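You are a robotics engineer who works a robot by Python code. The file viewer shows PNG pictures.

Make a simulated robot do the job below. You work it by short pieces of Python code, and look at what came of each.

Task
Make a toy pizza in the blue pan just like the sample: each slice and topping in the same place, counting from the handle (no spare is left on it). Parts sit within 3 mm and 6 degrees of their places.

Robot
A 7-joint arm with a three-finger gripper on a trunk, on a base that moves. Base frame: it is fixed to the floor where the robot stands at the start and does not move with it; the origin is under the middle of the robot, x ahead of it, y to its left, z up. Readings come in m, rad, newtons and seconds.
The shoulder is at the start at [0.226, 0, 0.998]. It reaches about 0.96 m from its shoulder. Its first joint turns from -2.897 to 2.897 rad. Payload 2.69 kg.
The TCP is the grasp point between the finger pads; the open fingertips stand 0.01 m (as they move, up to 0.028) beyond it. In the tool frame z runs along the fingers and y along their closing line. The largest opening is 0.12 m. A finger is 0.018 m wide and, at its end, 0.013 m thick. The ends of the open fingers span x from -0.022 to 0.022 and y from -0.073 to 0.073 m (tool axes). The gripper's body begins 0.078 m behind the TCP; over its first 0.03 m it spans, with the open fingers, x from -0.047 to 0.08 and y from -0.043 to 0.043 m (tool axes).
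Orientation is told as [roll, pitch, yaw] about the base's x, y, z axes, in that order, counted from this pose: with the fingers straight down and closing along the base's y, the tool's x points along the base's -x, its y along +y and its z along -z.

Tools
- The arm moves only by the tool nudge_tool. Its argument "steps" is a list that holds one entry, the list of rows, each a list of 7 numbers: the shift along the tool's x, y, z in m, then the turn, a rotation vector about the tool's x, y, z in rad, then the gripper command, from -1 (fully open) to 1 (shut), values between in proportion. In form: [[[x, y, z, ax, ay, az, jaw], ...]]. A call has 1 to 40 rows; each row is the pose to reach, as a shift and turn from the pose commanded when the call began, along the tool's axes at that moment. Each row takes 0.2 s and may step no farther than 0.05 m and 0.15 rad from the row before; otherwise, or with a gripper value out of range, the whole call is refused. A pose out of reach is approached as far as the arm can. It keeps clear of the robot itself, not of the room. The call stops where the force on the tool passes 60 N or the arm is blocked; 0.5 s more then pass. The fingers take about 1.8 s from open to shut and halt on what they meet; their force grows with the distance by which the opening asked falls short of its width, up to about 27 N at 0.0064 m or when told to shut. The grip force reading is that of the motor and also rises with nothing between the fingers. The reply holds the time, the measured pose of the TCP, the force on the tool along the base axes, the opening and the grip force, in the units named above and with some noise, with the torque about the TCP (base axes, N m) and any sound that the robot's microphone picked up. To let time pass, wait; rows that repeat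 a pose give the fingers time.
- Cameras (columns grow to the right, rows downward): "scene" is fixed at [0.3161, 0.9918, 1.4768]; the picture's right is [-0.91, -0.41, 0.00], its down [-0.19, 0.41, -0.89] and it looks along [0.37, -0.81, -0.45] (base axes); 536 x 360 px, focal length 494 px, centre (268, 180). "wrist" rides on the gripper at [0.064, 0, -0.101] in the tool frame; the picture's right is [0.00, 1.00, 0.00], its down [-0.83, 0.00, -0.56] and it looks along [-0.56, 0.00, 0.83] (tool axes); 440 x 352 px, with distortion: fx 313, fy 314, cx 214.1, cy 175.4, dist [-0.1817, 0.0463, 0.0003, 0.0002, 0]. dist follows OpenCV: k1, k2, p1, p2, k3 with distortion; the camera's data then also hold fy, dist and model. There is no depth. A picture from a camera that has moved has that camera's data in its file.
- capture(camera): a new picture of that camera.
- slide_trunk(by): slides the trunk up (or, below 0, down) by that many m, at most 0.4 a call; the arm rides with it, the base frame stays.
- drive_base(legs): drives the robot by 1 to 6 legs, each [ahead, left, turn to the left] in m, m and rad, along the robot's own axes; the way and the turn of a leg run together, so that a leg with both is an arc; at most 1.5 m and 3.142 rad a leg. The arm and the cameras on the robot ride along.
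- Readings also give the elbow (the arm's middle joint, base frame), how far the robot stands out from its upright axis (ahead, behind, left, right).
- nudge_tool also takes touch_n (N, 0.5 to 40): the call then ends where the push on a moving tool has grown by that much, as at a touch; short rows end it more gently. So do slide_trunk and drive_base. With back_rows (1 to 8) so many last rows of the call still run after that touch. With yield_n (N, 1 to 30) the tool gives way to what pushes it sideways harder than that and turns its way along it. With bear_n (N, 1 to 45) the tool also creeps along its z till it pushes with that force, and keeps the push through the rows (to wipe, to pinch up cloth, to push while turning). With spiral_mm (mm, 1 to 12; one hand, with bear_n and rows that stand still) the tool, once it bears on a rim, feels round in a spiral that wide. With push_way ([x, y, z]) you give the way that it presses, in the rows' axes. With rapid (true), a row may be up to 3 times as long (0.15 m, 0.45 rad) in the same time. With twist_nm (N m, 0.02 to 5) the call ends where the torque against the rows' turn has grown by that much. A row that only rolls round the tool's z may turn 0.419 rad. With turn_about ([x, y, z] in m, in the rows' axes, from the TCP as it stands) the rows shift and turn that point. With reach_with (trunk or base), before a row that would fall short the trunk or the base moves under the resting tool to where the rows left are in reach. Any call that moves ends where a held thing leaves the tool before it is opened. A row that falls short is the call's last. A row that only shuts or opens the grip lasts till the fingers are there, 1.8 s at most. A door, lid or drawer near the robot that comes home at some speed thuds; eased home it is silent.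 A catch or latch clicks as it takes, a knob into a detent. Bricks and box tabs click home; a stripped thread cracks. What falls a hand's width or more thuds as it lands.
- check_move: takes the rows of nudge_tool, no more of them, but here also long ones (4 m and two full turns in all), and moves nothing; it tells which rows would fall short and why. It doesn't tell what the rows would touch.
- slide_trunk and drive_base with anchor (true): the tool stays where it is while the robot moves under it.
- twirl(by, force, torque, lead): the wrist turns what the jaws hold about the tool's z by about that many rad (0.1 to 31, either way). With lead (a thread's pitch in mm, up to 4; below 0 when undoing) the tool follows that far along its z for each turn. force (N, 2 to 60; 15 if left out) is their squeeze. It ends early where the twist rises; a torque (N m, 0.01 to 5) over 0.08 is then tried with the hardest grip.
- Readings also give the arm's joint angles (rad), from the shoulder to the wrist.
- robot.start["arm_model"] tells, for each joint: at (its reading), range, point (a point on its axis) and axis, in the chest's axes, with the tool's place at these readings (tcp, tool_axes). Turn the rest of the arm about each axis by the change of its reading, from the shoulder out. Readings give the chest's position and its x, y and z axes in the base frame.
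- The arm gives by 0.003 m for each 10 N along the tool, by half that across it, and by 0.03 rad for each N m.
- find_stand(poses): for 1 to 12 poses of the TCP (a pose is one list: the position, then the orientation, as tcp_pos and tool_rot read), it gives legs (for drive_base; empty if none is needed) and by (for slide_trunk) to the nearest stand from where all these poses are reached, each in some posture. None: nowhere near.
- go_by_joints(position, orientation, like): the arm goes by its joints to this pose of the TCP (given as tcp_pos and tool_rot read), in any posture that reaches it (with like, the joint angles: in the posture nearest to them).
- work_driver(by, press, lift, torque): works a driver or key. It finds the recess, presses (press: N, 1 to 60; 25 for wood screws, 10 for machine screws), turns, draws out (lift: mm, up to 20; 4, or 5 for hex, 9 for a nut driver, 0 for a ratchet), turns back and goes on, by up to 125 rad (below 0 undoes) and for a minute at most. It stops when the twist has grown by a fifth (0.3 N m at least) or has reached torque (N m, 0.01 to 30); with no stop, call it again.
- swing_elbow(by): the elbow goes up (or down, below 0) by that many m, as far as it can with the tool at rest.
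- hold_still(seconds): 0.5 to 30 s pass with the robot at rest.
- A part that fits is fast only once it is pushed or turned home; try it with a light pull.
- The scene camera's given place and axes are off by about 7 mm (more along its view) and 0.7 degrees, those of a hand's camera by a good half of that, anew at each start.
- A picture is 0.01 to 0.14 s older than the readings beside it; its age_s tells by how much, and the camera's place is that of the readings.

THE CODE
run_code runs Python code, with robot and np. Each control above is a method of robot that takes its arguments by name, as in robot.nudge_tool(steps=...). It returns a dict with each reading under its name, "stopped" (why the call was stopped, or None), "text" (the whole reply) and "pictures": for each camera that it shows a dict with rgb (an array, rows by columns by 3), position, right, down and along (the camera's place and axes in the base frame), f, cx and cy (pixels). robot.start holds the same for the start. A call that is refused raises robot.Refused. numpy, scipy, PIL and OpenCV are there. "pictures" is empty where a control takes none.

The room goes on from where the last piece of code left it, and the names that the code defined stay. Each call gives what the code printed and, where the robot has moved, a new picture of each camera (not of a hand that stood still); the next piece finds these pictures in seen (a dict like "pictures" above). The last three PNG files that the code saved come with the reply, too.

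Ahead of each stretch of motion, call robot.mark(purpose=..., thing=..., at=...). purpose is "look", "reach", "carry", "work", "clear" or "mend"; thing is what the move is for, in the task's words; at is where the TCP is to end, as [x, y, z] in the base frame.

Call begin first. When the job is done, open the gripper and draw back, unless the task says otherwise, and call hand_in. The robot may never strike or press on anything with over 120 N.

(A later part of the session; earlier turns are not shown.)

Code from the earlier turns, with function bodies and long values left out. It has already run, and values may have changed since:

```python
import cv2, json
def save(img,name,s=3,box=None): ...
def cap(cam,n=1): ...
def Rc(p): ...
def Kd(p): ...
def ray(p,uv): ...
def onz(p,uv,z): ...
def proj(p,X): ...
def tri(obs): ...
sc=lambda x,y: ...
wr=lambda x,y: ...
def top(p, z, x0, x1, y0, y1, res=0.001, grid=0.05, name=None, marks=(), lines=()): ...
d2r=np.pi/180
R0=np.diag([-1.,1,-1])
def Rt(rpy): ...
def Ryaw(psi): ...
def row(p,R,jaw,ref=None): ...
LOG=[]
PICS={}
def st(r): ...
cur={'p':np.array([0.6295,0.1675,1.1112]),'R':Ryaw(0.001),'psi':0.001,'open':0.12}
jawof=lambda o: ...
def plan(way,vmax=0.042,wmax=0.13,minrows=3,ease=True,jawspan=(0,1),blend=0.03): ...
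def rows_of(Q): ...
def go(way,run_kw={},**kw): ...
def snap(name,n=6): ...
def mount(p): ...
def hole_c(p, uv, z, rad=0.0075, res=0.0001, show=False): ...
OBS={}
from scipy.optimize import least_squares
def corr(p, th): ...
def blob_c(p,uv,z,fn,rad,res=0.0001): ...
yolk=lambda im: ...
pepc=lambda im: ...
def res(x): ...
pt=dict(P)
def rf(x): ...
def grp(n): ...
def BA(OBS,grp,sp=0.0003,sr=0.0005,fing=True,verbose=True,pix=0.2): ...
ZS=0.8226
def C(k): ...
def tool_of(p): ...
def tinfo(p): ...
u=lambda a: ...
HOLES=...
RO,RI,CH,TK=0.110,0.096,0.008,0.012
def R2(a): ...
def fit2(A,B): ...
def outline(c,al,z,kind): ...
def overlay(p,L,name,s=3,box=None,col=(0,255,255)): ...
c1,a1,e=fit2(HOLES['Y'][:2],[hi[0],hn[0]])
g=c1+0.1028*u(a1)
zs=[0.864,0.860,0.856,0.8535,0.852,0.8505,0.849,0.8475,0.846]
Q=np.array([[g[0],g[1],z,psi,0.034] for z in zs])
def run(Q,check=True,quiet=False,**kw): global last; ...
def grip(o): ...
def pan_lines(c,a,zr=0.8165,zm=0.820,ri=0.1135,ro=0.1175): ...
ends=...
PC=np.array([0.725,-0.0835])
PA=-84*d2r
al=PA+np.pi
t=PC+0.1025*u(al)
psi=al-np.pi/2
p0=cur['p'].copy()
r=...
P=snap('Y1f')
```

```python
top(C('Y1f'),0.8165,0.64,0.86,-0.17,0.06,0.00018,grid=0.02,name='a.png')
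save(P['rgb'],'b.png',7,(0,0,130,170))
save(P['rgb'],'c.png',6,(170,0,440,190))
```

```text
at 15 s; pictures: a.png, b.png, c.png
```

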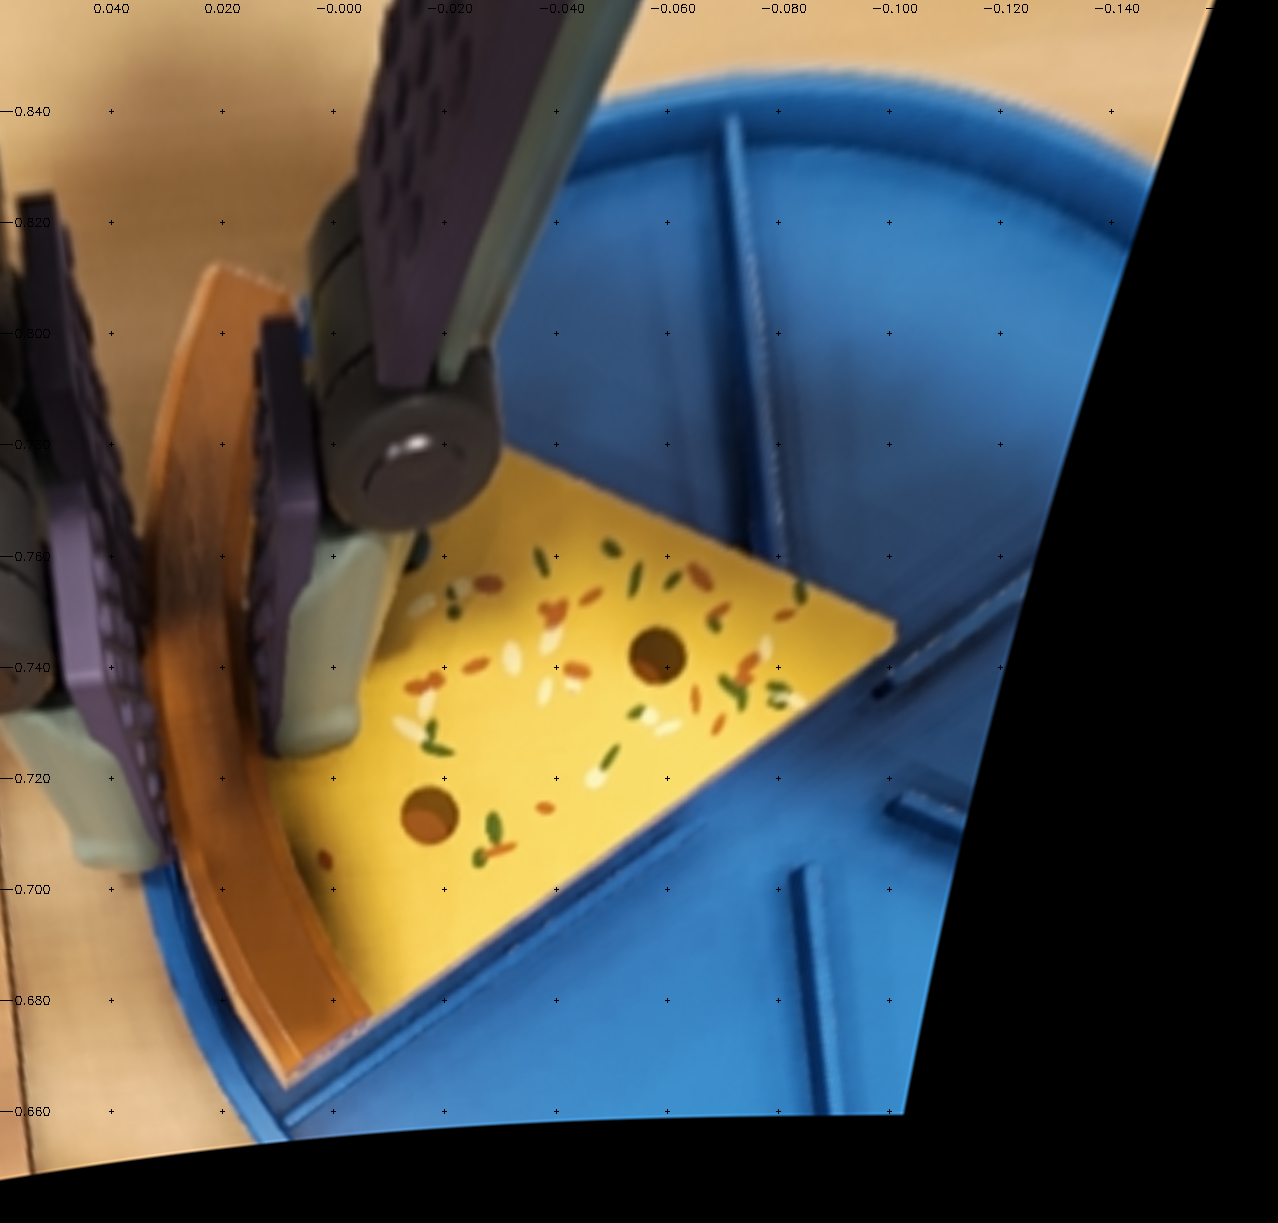

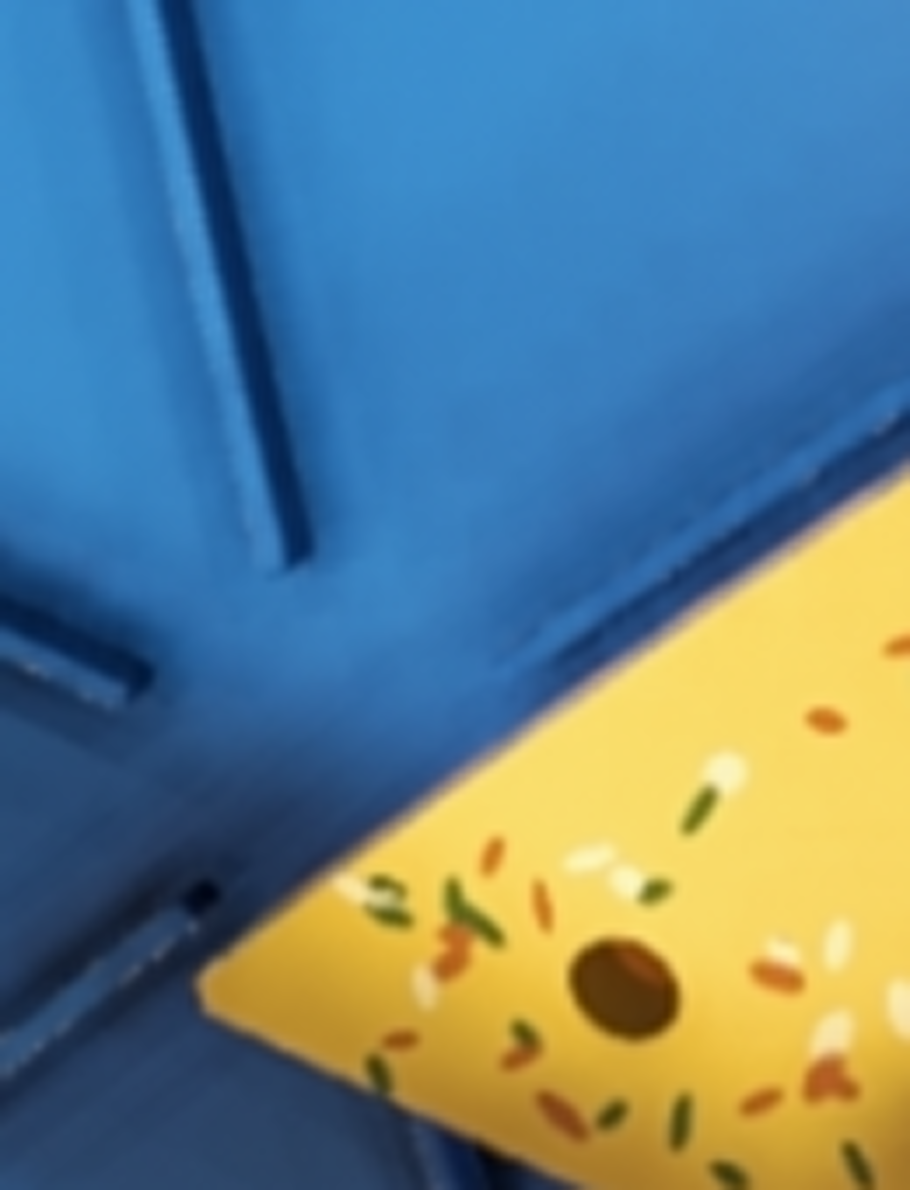

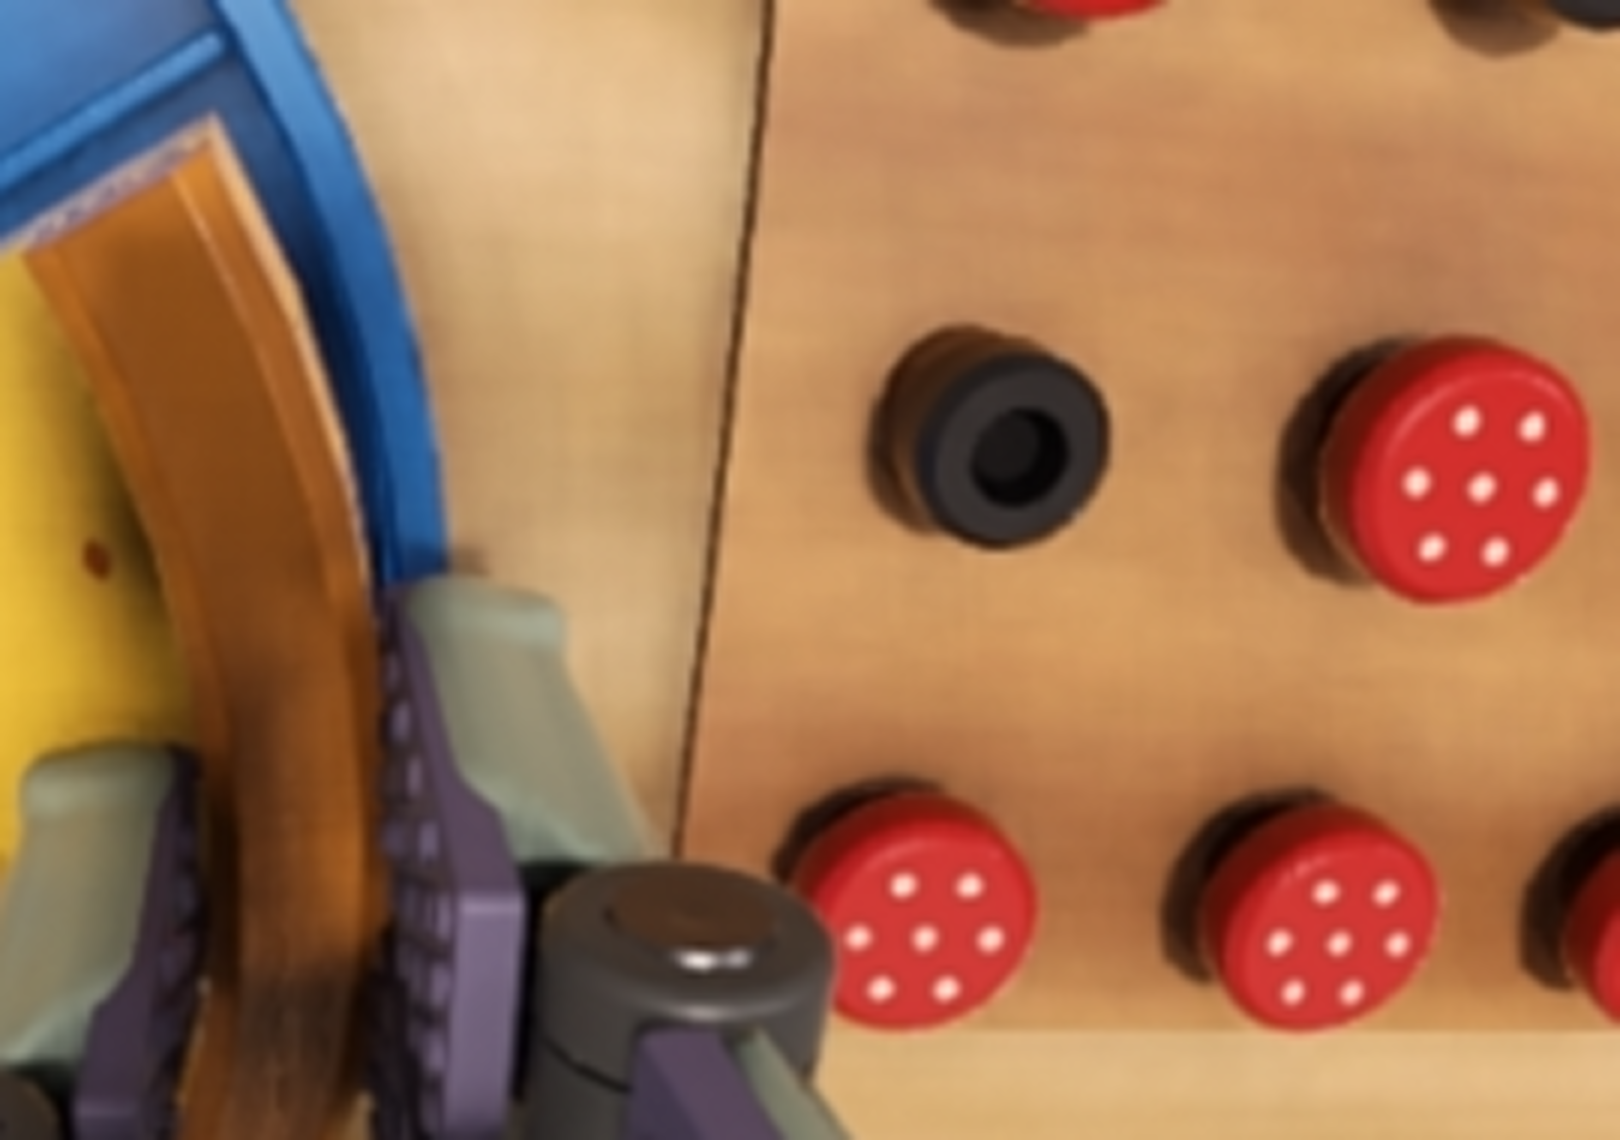

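```python
def dots_c(p,X,res=0.0001,rad=0.0098,z=None):
    # centre of a pepperoni's seven dots by matched filter
    c=np.array(X,float); W=0.014
    im=top(p,c[2],c[0]-W,c[0]+W,c[1]-W,c[1]+W,res,grid=0).astype(np.float32)[...,1]
    im=cv2.GaussianBlur(im,(0,0),6)-cv2.GaussianBlur(im,(0,0),22)
    from scipy.ndimage import map_coordinates as mc
    from scipy.optimize import minimize
    def sc(v):
        d=np.array([[0,0]]+[v[3]*u(v[2]+k*np.pi/3) for k in range(6)])+v[:2]
        return -np.minimum(mc(im,[(W-d[:,0]*1e-3)/res,(W-d[:,1]*1e-3)/res],order=1),1e3).sum()
    def sc0(v):
        d=np.array([[0,0]]+[v[3]*u(v[2]+k*np.pi/3) for k in range(6)])+v[:2]
        return -np.sort(mc(im,[(W-d[:,0]*1e-3)/res,(W-d[:,1]*1e-3)/res],order=1))[:4].sum()
    best=min(([a,b,t,6.6] for a in np.arange(-3,3.1,.75) for b in np.arange(-3,3.1,.75) for t in np.arange(0,np.pi/3,0.13)),key=lambda v:sc0(np.array(v)))
    o=minimize(sc,best,method='Nelder-Mead',options=dict(initial_simplex=np.array(best)+np.r_[[[0,0,0,0]],np.diag([.3,.3,.05,.3])],xatol=.005,fatol=.01))
    c[:2]+=o.x[:2]*1e-3
    return c,proj(p,c)[0],np.round(o.x[2]/d2r%60,1),round(o.x[3],2),round(-o.fun/7,1)
ZP=0.830
for n,uv,ks in [('r00',(416,137),['W1','W2']),('r11',(544,239),['W1','W2','Y1f']),('r12',(650,228),['W1','W2']),('r20',(461,356),['W1','W2','Y1f']),('r21',(561,345),['W1','W2','Y1f']),('r22',(661,336),['W1','W2'])]:
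    X=onz(C('W2'),wr(*uv),ZP)[0]; OBS[n]={}
    for k in ks:
        o=dots_c(C(k),X); OBS[n][k]=o[1]; print(n,k,o)
for n,h in (('Y1i2',0),('Y1n2',1)):
    X=np.r_[c1+R2(a1)@HOLES['Y'][h],ZS]; OBS[n]={k:hole_c(C(k),proj(C(k),X)[0],ZS)[1] for k in('Y1b','Y1c','Y1d')}
OBS['bc']={'Y1a':np.array(wr(770,648)),'Y1b':np.array(wr(793,831)),'W2':np.array(wr(957,812))}
for n,h in (('G1i',0),):
    pass
del OBS['bc']
TH,XP,DK,s=BA(OBS,grp)
q=corr(pt,TH); print(q['position'],q['right'],q['along'])
```

```text
r00 W1 (array([0.6345, 0.0731, 0.83  ]), array([163.345 , 154.4302]), np.float64(36.3), np.float64(6.86), np.float64(37.9))
r00 W2 (array([0.6344, 0.0732, 0.83  ]), array([137.5209,  46.4949]), np.float64(36.7), np.float64(6.82), np.float64(60.9))
r11 W1 (array([0.6774, 0.1233, 0.83  ]), array([199.082 , 179.4352]), np.float64(36.8), np.float64(6.86), np.float64(32.6))
r11 W2 (array([0.6774, 0.1232, 0.83  ]), array([180.3593,  80.3861]), np.float64(36.2), np.float64(6.88), np.float64(60.8))
r11 Y1f (array([0.6764, 0.1262, 0.83  ]), array([416.5168,  80.786 ]), np.float64(36.3), np.float64(6.85), np.float64(100.7))
r12 W1 (array([0.6727, 0.1681, 0.83  ]), array([229.1572, 176.9888]), np.float64(37.0), np.float64(6.78), np.float64(28.0))
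r12 W2 (array([0.6725, 0.1681, 0.83  ]), array([216.2841,  76.6044]), np.float64(36.2), np.float64(6.82), np.float64(58.6))
r20 W1 (array([0.7301, 0.0834, 0.83  ]), array([174.9575, 206.4659]), np.float64(38.0), np.float64(6.82), np.float64(27.1))
r20 W2 (array([0.7301, 0.0834, 0.83  ]), array([152.6093, 119.1986]), np.float64(36.2), np.float64(6.94), np.float64(47.6))
r20 Y1f (array([0.7294, 0.0862, 0.83  ]), array([323.7364, 155.8784]), np.float64(35.9), np.float64(6.85), np.float64(90.5))
r21 W1 (array([0.7253, 0.1284, 0.83  ]), array([203.0259, 204.3863]), np.float64(36.5), np.float64(6.61), np.float64(21.3))
r21 W2 (array([0.7253, 0.1283, 0.83  ]), array([185.8499, 115.7709]), np.float64(36.0), np.float64(6.89), np.float64(38.2))
r21 Y1f (array([0.7246, 0.1313, 0.83  ]), array([392.71  , 156.7556]), np.float64(36.2), np.float64(6.91), np.float64(88.0))
r22 W1 (array([0.7205, 0.1731, 0.83  ]), array([231.4005, 202.1466]), np.float64(36.4), np.float64(6.74), np.float64(18.5))
r22 W2 (array([0.7203, 0.1733, 0.83  ]), array([219.989 , 112.3781]), np.float64(36.7), np.float64(6.86), np.float64(39.0))
th [-0.0037 -0.0012 -0.0001 -0.0008 -0.0024 -0.0026] 
sd [0.0011 0.0013 0.0013 0.0002 0.0004 0.001 ] tip 0.027525598261395213 0.0006827910236443018
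{'e': np.float64(0.833), 'p': np.float64(0.8312), 'r': np.float64(0.8323), 'slice': np.float64(0.8237)} [0.0012 0.0012 0.0011 0.0011]
chi 0.4538969373285518
W1 [ 0.26  0.68 -0.49  0.4   0.    0.23]
W2 [-0.31 -0.58  0.56 -0.24  0.11 -0.28]
Y1a [ 0.11  0.1   0.05  0.21 -0.2  -0.06]
Y1b [-0.29  0.08 -0.17  0.16  0.57  0.01]
Y1c [ 0.18  0.03  0.08  0.1  -0.39 -0.03]
Y1d [ 0.06 -0.06  0.   -0.14 -0.15 -0.07]
Y1f [-0.03 -0.22 -0.02 -0.35  0.03  0.18]
[ 0.0687 -0.0014 -0.1029] [0.0037 1.     0.0013] [-0.5592  0.001   0.829 ]
at 15 s; pictures: none, as the robot has not moved
```

```python
ZS=0.8237; ZB=ZS-0.012
old=corr(PICS['Y1f'],np.array([-0.0038,-0.0037,-0.0025,-0.0004,-0.0024,-0.0025]))
clk={1:[(733,118),(783,565)],4:[(813,866),(837,1113)],0:[(888,683),(1025,577)],5:[(903,800),(963,825)],3:[(690,828),(288,1121)]}
RIBPX={k:proj(old,[[0.86-v*0.00018,0.06-uu*0.00018,0.8165] for uu,v in c]) for k,c in clk.items()}
def fitribs(p,px,z):
    pts={k:onz(p,v,z)[:,:2] for k,v in px.items()}
    f=lambda x:np.concatenate([(v-x[:2])@u(x[2]+np.pi/6+k*np.pi/3+np.pi/2) for k,v in pts.items()])*1000
    o=least_squares(f,[0.726,-0.084,-84*d2r],x_scale=1e-3)
    return o.x,np.round(o.fun,2),{k:np.round(np.linalg.norm(v-o.x[:2],axis=1),4) for k,v in pts.items()}
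for z in (0.817,0.819,0.821): print(z,fitribs(C('Y1f'),RIBPX,z))
o=fitribs(C('Y1f'),RIBPX,0.819)[0]; PC=o[:2]; PA=o[2]
def pan_lines(c,a,zr=0.819,zm=0.823,ri=0.1135,ro=0.1175):
    L=[np.array([np.r_[c+r*u(a+np.pi/6+k*np.pi/3)+s*0.0013*u(a+np.pi/6+k*np.pi/3+np.pi/2),zr] for r in np.linspace(0.021,0.113,8)]) for k in range(6) for s in(-1,1)]
    L+=[np.array([np.r_[c+r*u(t),zm] for t in np.linspace(0,2*np.pi,145)]) for r in(ri,ro)]
    return L
overlay(C('W2'),pan_lines(PC,PA),'b.png',7,(0,20,135,190))
overlay(C('Y1f'),pan_lines(PC,PA),'a.png',5,(0,0,260,260))
def in_hand(k,kind,idx,guess_c,guess_a,zt):
    # slice pose in the tool's frame (x ahead, y left at yaw 0), holes on the plane zt below the TCP
    p=C(k); t,R=tool_of(PICS[k]); Rw=R@R0.T
    q=dict(corr(PICS[k],TH)); q['position']=Rw.T@(q['position']-t); q['right'],q['down'],q['along']=(Rw.T@Rc(q)).T
    pts=[hole_c(q,proj(q,np.r_[guess_c+R2(guess_a)@HOLES[kind][i],zt])[0],zt)[0] for i in idx]
    c,a,e=fit2(HOLES[kind][idx],pts); return c,a,e,q
for k in('Y1e','Y1f'):
    ch,ah,e,qq=in_hand(k,'Y',[0,1],np.array([0,-0.1015]),np.pi/2,ZS-0.8524); print(ch,ah/d2r,e)
overlay(qq,outline(ch,ah,ZS-0.8524,'Y'),'c.png',5,(0,0,260,260))
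```

```text
0.817 (array([ 0.7248, -0.0835, -1.4664]), array([-0.17, -0.68,  0.37,  0.01,  0.17,  1.09, -0.75, -0.49, -0.03,  0.06]), {1: array([0.1136, 0.0331]), 4: array([0.0211, 0.0655]), 0: array([0.0199, 0.0508]), 5: array([0.0208, 0.0324]), 3: array([0.024 , 0.1131])})
0.819 (array([ 0.7238, -0.0824, -1.4664]), array([-0.17, -0.67,  0.37,  0.01,  0.17,  1.08, -0.74, -0.48, -0.03,  0.06]), {1: array([0.1123, 0.0327]), 4: array([0.0208, 0.0647]), 0: array([0.0196, 0.0502]), 5: array([0.0205, 0.032 ]), 3: array([0.0237, 0.1118])})
0.821 (array([ 0.7229, -0.0813, -1.4664]), array([-0.17, -0.67,  0.36,  0.01,  0.17,  1.07, -0.73, -0.48, -0.03,  0.06]), {1: array([0.111 , 0.0323]), 4: array([0.0206, 0.064 ]), 0: array([0.0194, 0.0496]), 5: array([0.0203, 0.0316]), 3: array([0.0234, 0.1104])})
[ 0.0003 -0.1009] 89.99446955548215 [[ 0.17 -0.31]
 [-0.17  0.31]]
[ 0.0004 -0.1009] 90.02801112779564 [[ 0.14 -0.25]
 [-0.14  0.25]]
at 15 s; pictures: b.png, a.png, c.png
```

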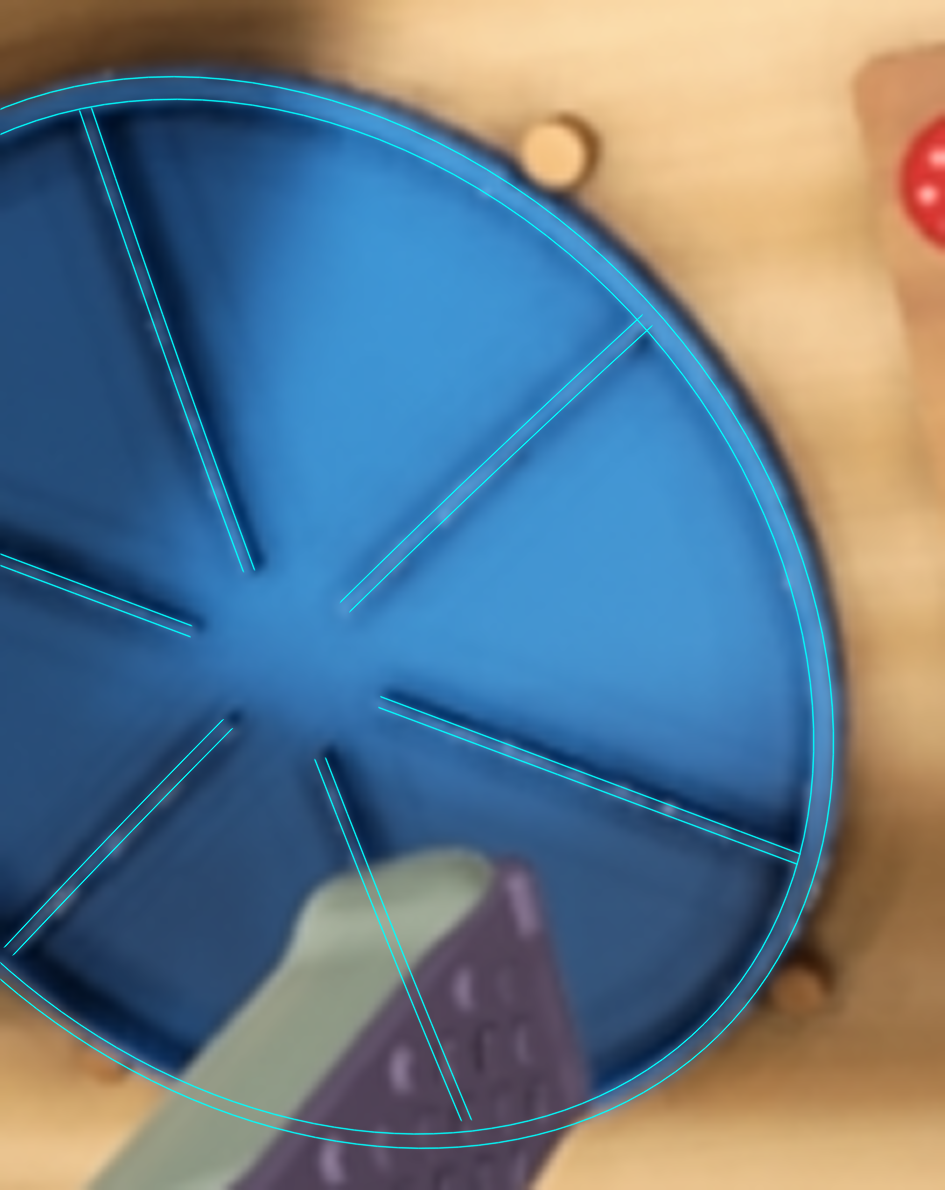

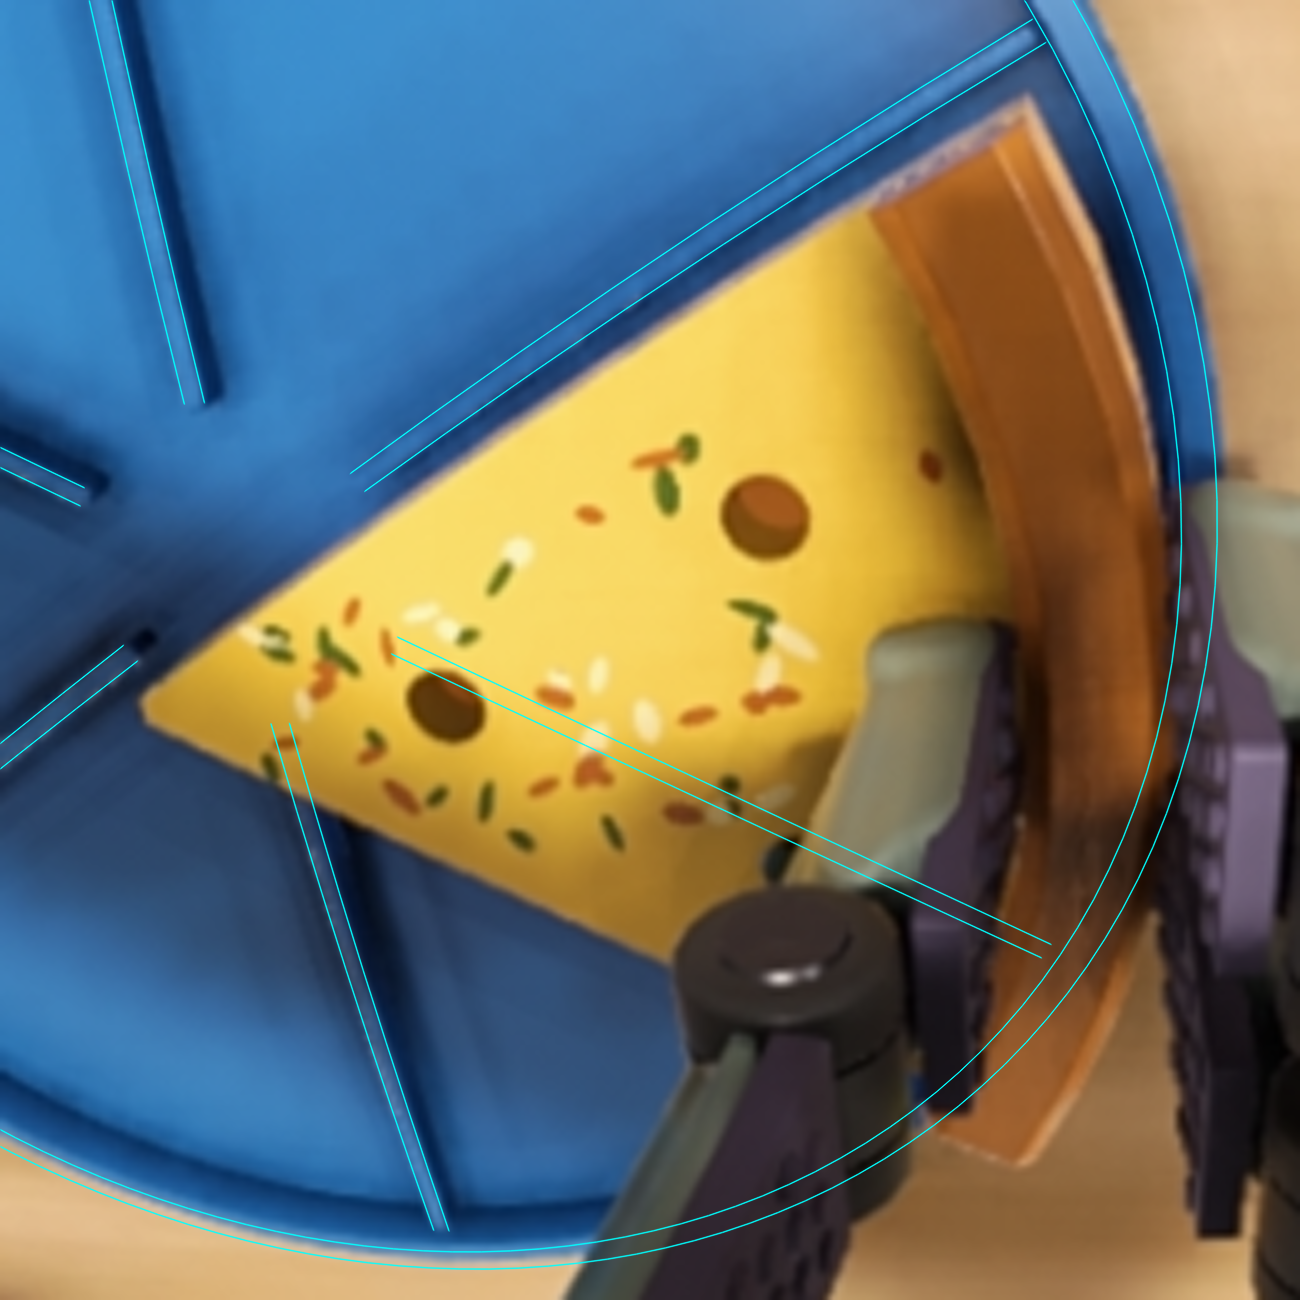

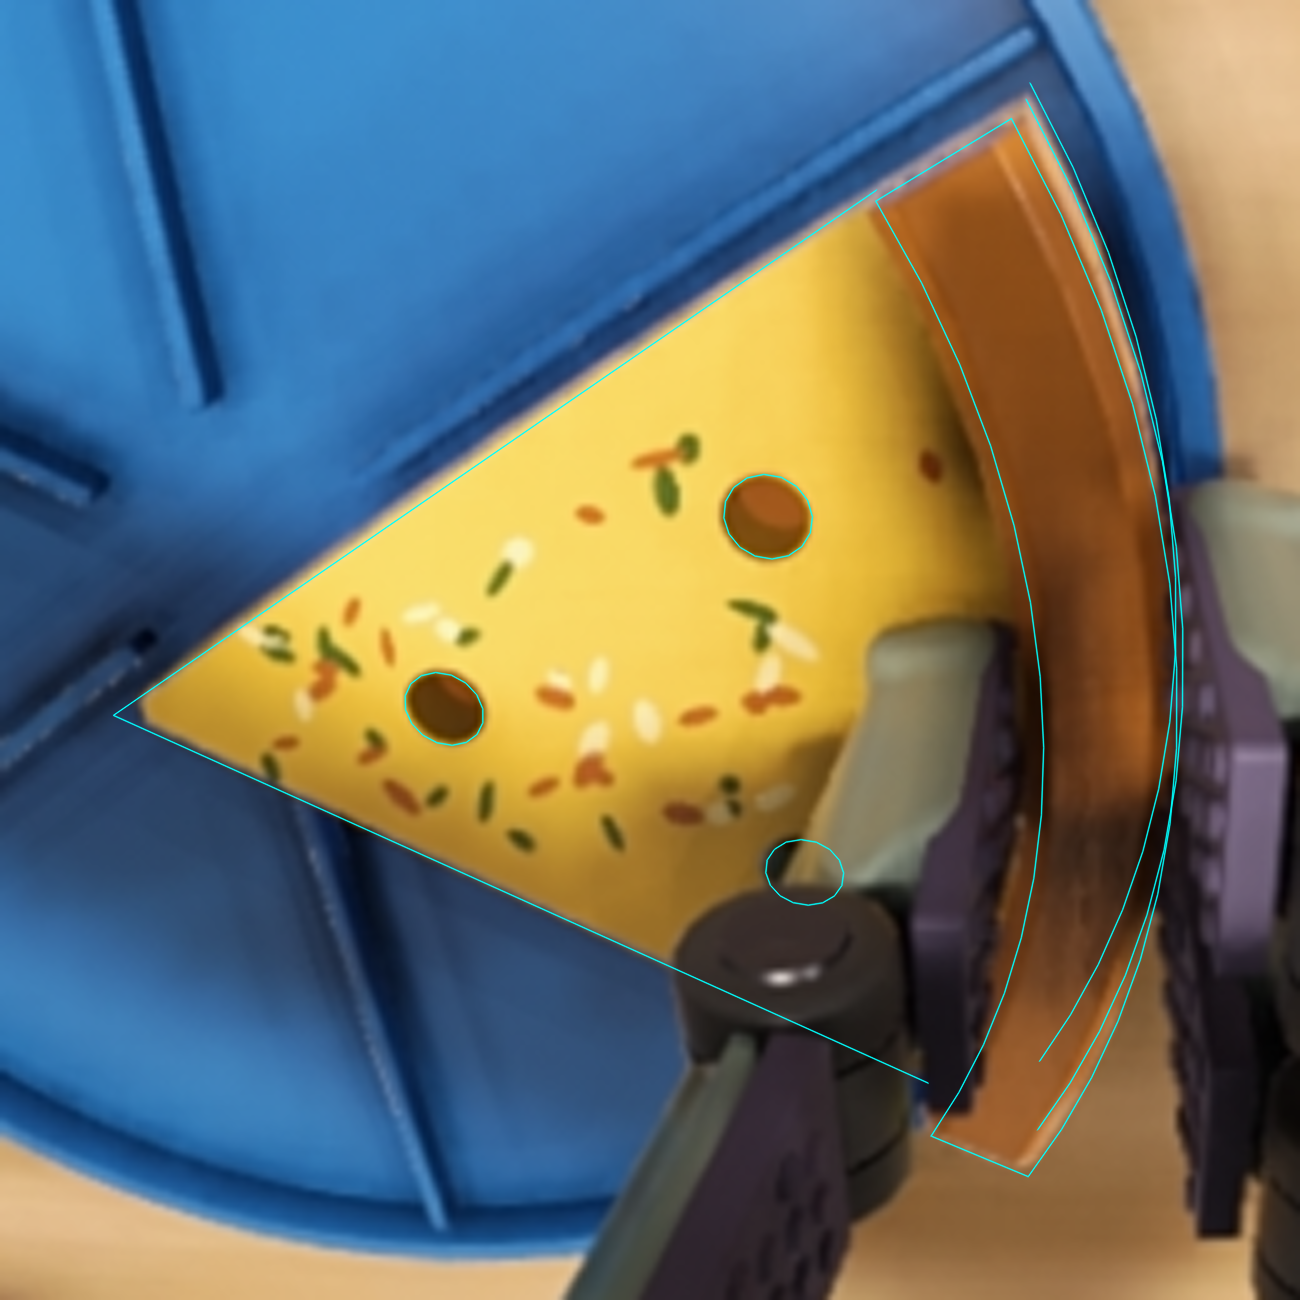

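```python
for n in('Y1i','Y1n','Y1f','Y1i2','Y1n2','G1i','G1o','O1i','O1o','G2i','G2o'): print(n,XP[n])
print(np.linalg.norm(XP['Y1i']-XP['Y1n']),np.linalg.norm(XP['Y1i']-XP['Y1f']),np.linalg.norm(XP['Y1f']-XP['Y1n']),np.linalg.norm(XP['Y1i2']-XP['Y1n2']))
def local(p,c,a,z,name,x0=-0.01,x1=0.125,w=0.065,res=0.000125,grid=0.01,lines=()):
    q=dict(p); Rw=np.eye(3); Rw[:2,:2]=R2(a+np.pi/2)
    q['position']=Rw.T@(q['position']-np.r_[c,0]); q['right'],q['down'],q['along']=(Rw.T@Rc(p)).T
    return top(q,z,-w,w,-x1,-x0,res,grid=grid,name=name)
c1,a1,e=fit2(HOLES['Y'][:2],[XP['Y1i2'],XP['Y1n2']]); print(e)
local(C('Y1c'),c1,a1,ZS,'a.png'); local(C('Y1b'),c1,a1,ZS,'b.png');
```

```text
Y1i [0.9552 0.2624 0.8237]
Y1n [0.9314 0.2931 0.8237]
Y1f [0.9689 0.2987 0.8237]
Y1i2 [1.021  0.226  0.8237]
Y1n2 [0.9908 0.2498 0.8237]
G1i [0.8337 0.1393 0.8237]
G1o [0.8169 0.1671 0.8237]
O1i [0.8096 0.299  0.8237]
O1o [0.8125 0.2652 0.8237]
G2i [0.9574 0.0128 0.8237]
G2o [ 0.9629 -0.0193  0.8237]
0.038820484432040135 0.03877264630569725 0.03789419433804086 0.038428259776168545
[[ 0.24 -0.19]
 [-0.24  0.19]]
at 15 s; pictures: a.png, b.png
```

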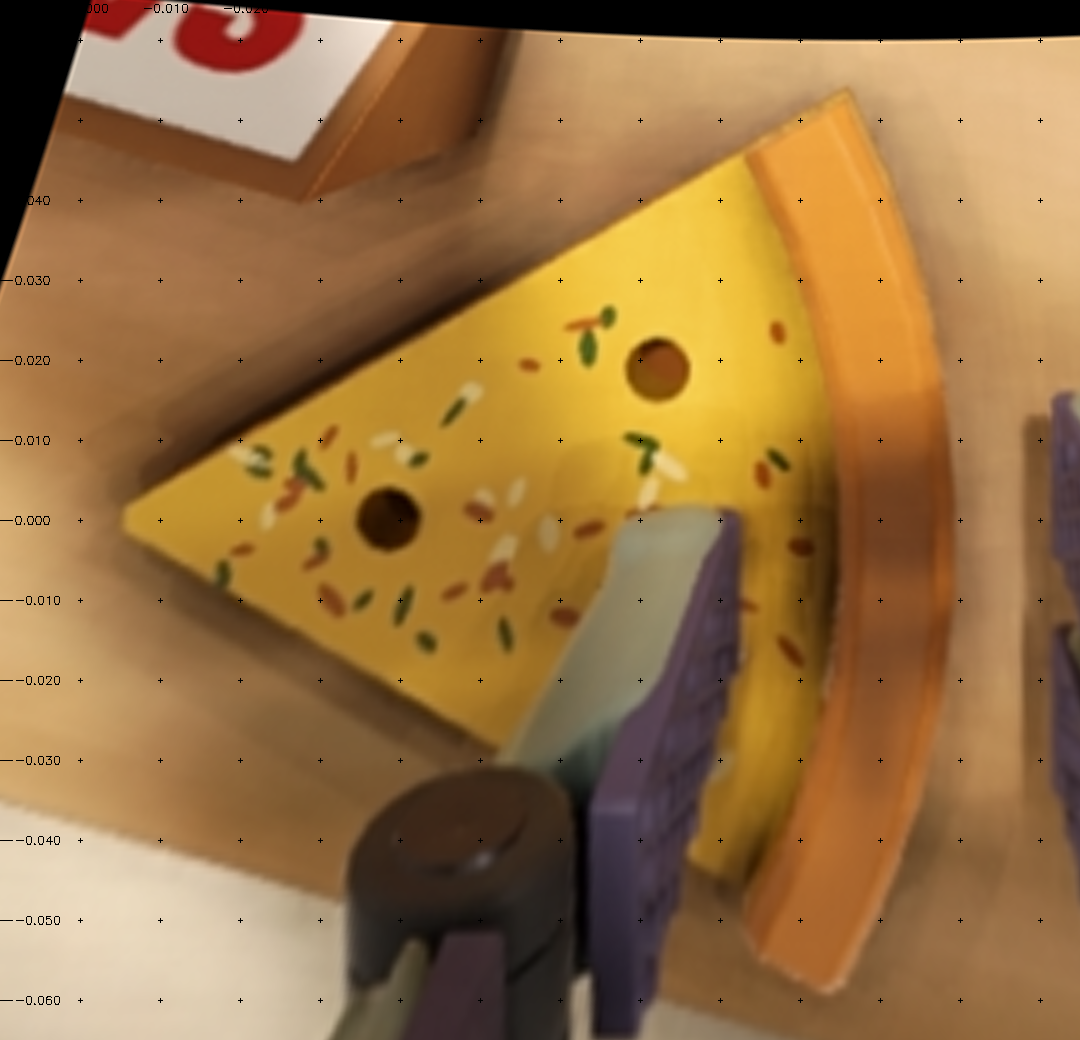

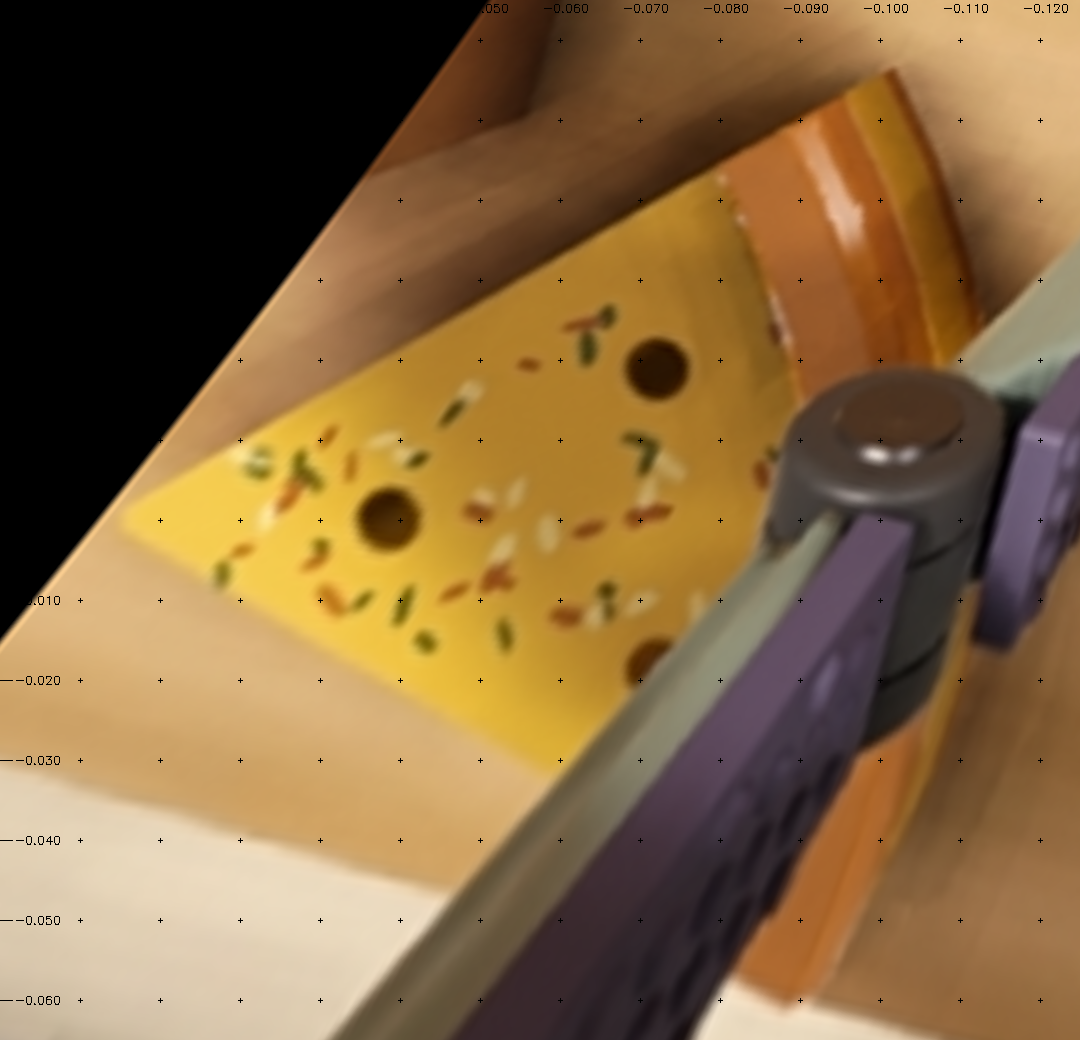

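```python
RO,RI=0.1092,0.0946
def outline(c,al,z,kind):
    T=lambda P,zz:np.c_[np.array(P)@R2(al).T+c,np.full(len(P),zz)]
    def arc(r):
        h=np.pi/6-np.arcsin(0.0014/r); return [r*u(t) for t in np.linspace(-h,h,15)]
    L=[T([arc(RI)[0],[0.0028,0],arc(RI)[-1]],z),T(arc(RI+0.001)+arc(RO-0.001)[::-1]+arc(RI+0.001)[:1],z+CH),T(arc(RO),z)]
    for h in HOLES[kind]: L.append(T([h+0.004*u(t) for t in np.linspace(0,2*np.pi,17)],z))
    return L
HOLES['Y']=np.array([[0.0386,0],[0.0722,0.0188],[0.0722,-0.0188]])
def now():
    p=robot.capture(camera='wrist')['pictures']['wrist']; t,e=tinfo(p); return t,e
def wrap(a): return (a+np.pi)%(2*np.pi)-np.pi
def err():
    t,e=now(); return t-cur['p'],wrap(e[2]*d2r-cur['psi'])
def place_pose(k,ch,ah,off=0.002):
    al=PA+k*np.pi/3; psi=cur['psi']+wrap(al-ah-cur['psi'])
    return PC+off*u(al)-R2(psi)@ch,psi
PC=np.array([0.7241,-0.0828])
t,psi=place_pose(3,ch,ah); e,ea=err(); print(t,psi/d2r,e,ea/d2r)
robot.mark(purpose='carry',thing='yellow slice',at=[t[0],t[1],0.8555])
tc=t-e[:2]*0.7
r=go([([tc[0],tc[1],0.875],psi-ea*.7,0.005),([tc[0],tc[1],0.865],psi-ea*.7,0.005)],vmax=0.012,blend=0.004)
P=snap('Y1g'); print(tinfo(P),t)
overlay(C('Y1g'),pan_lines(PC,PA,0.8185,0.822),'a.png',5,(0,0,260,260))
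```

```text
[0.713  0.0196] 5.951504392007525 [-0.0017  0.0015  0.    ] -0.11504962251524395
t 16.1 p [0.713  0.0197 0.8652] cmd [0.7142 0.0185 0.865 ] 6.03 F [0.3, 0.0, -0.6] T [0.03, 0.0, -0.01] open 0.0136 ff 21.7 q [1.187, 1.698, -1.304, 2.323, -1.295, 1.674, -2.075]
(array([0.7123, 0.0188, 0.8639]), array([ 0.074 , -0.1109,  5.8069])) [0.713  0.0196]
at 16 s; pictures: scene, wrist, a.png
```

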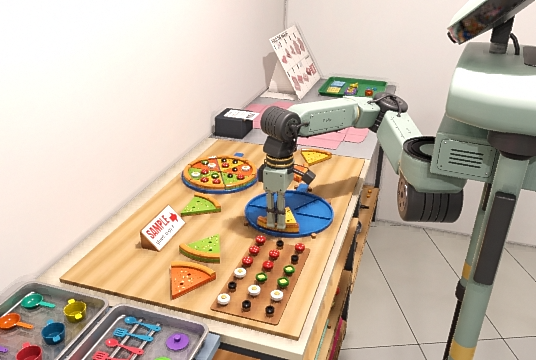

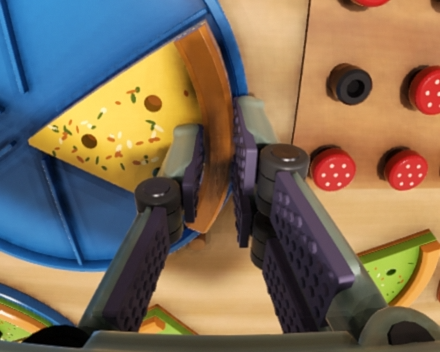

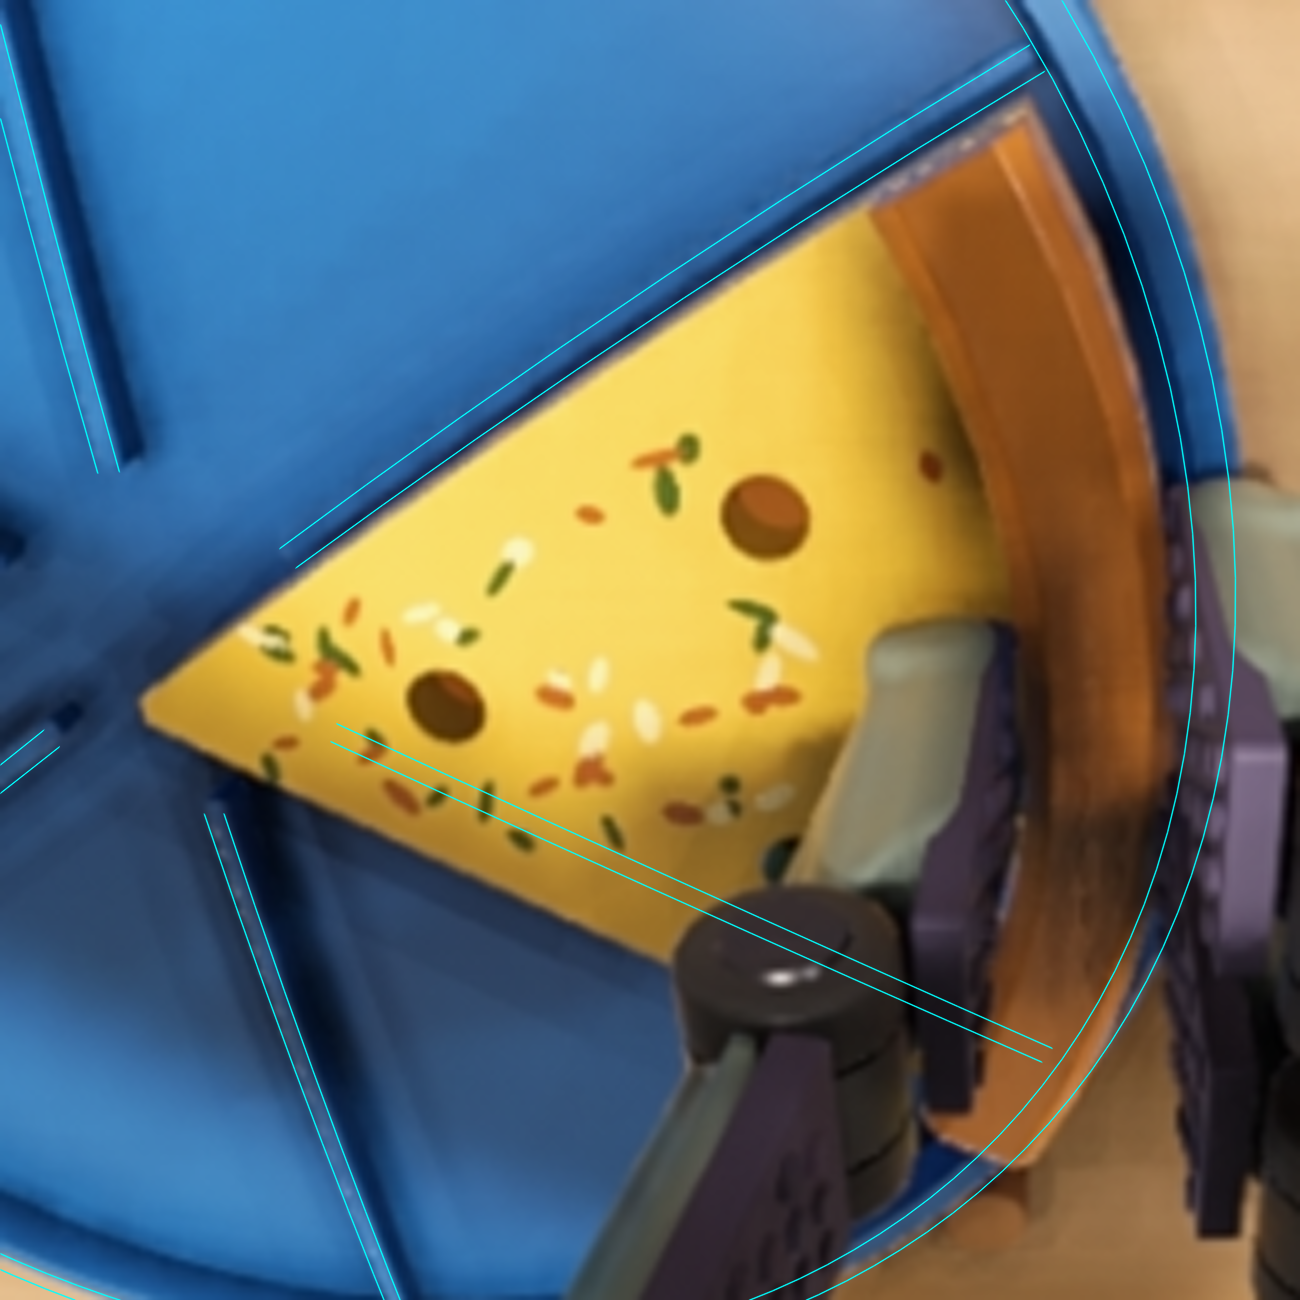

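```python
x,y=cur['p'][:2]+[0.0003,0.0003]
Q=np.array([[x,y,z,cur['psi'],0.005] for z in [0.862,0.8595,0.8575,0.856,0.8545,0.853,0.8515,0.850]])
r=run(Q,touch_n=3)
P=snap('Y1h'); print(tinfo(P),t)
overlay(C('Y1h'),pan_lines(PC,PA,0.8185,0.822),'a.png',5,(0,0,260,280))
print(in_hand('Y1h','Y',[0,1],np.array([0,-0.1015]),np.pi/2,ZS-0.8524)[:3])
```

```text
t 17.2 p [0.7131 0.0184 0.8613] cmd [0.7145 0.0188 0.8613] 6.03 F [-0.5, -0.5, 1.6] T [0.01, -0.01, -0.03] open 0.0136 ff 21.4 q [1.185, 1.695, -1.311, 2.325, -1.304, 1.669, -2.075]
    ["stopped in row 3: the force on the tool changed by as much as was asked; the commanded pose now lies on the row's line, as far along as the tool got"]
(array([0.713 , 0.0192, 0.8617]), array([ 0.0815, -0.151 ,  5.9285])) [0.713  0.0196]
(array([ 0.0005, -0.1012]), np.float64(1.5708023993636553), array([[-0.08,  0.13],
       [ 0.08, -0.13]]))
at 17 s; pictures: scene, wrist, a.png
```

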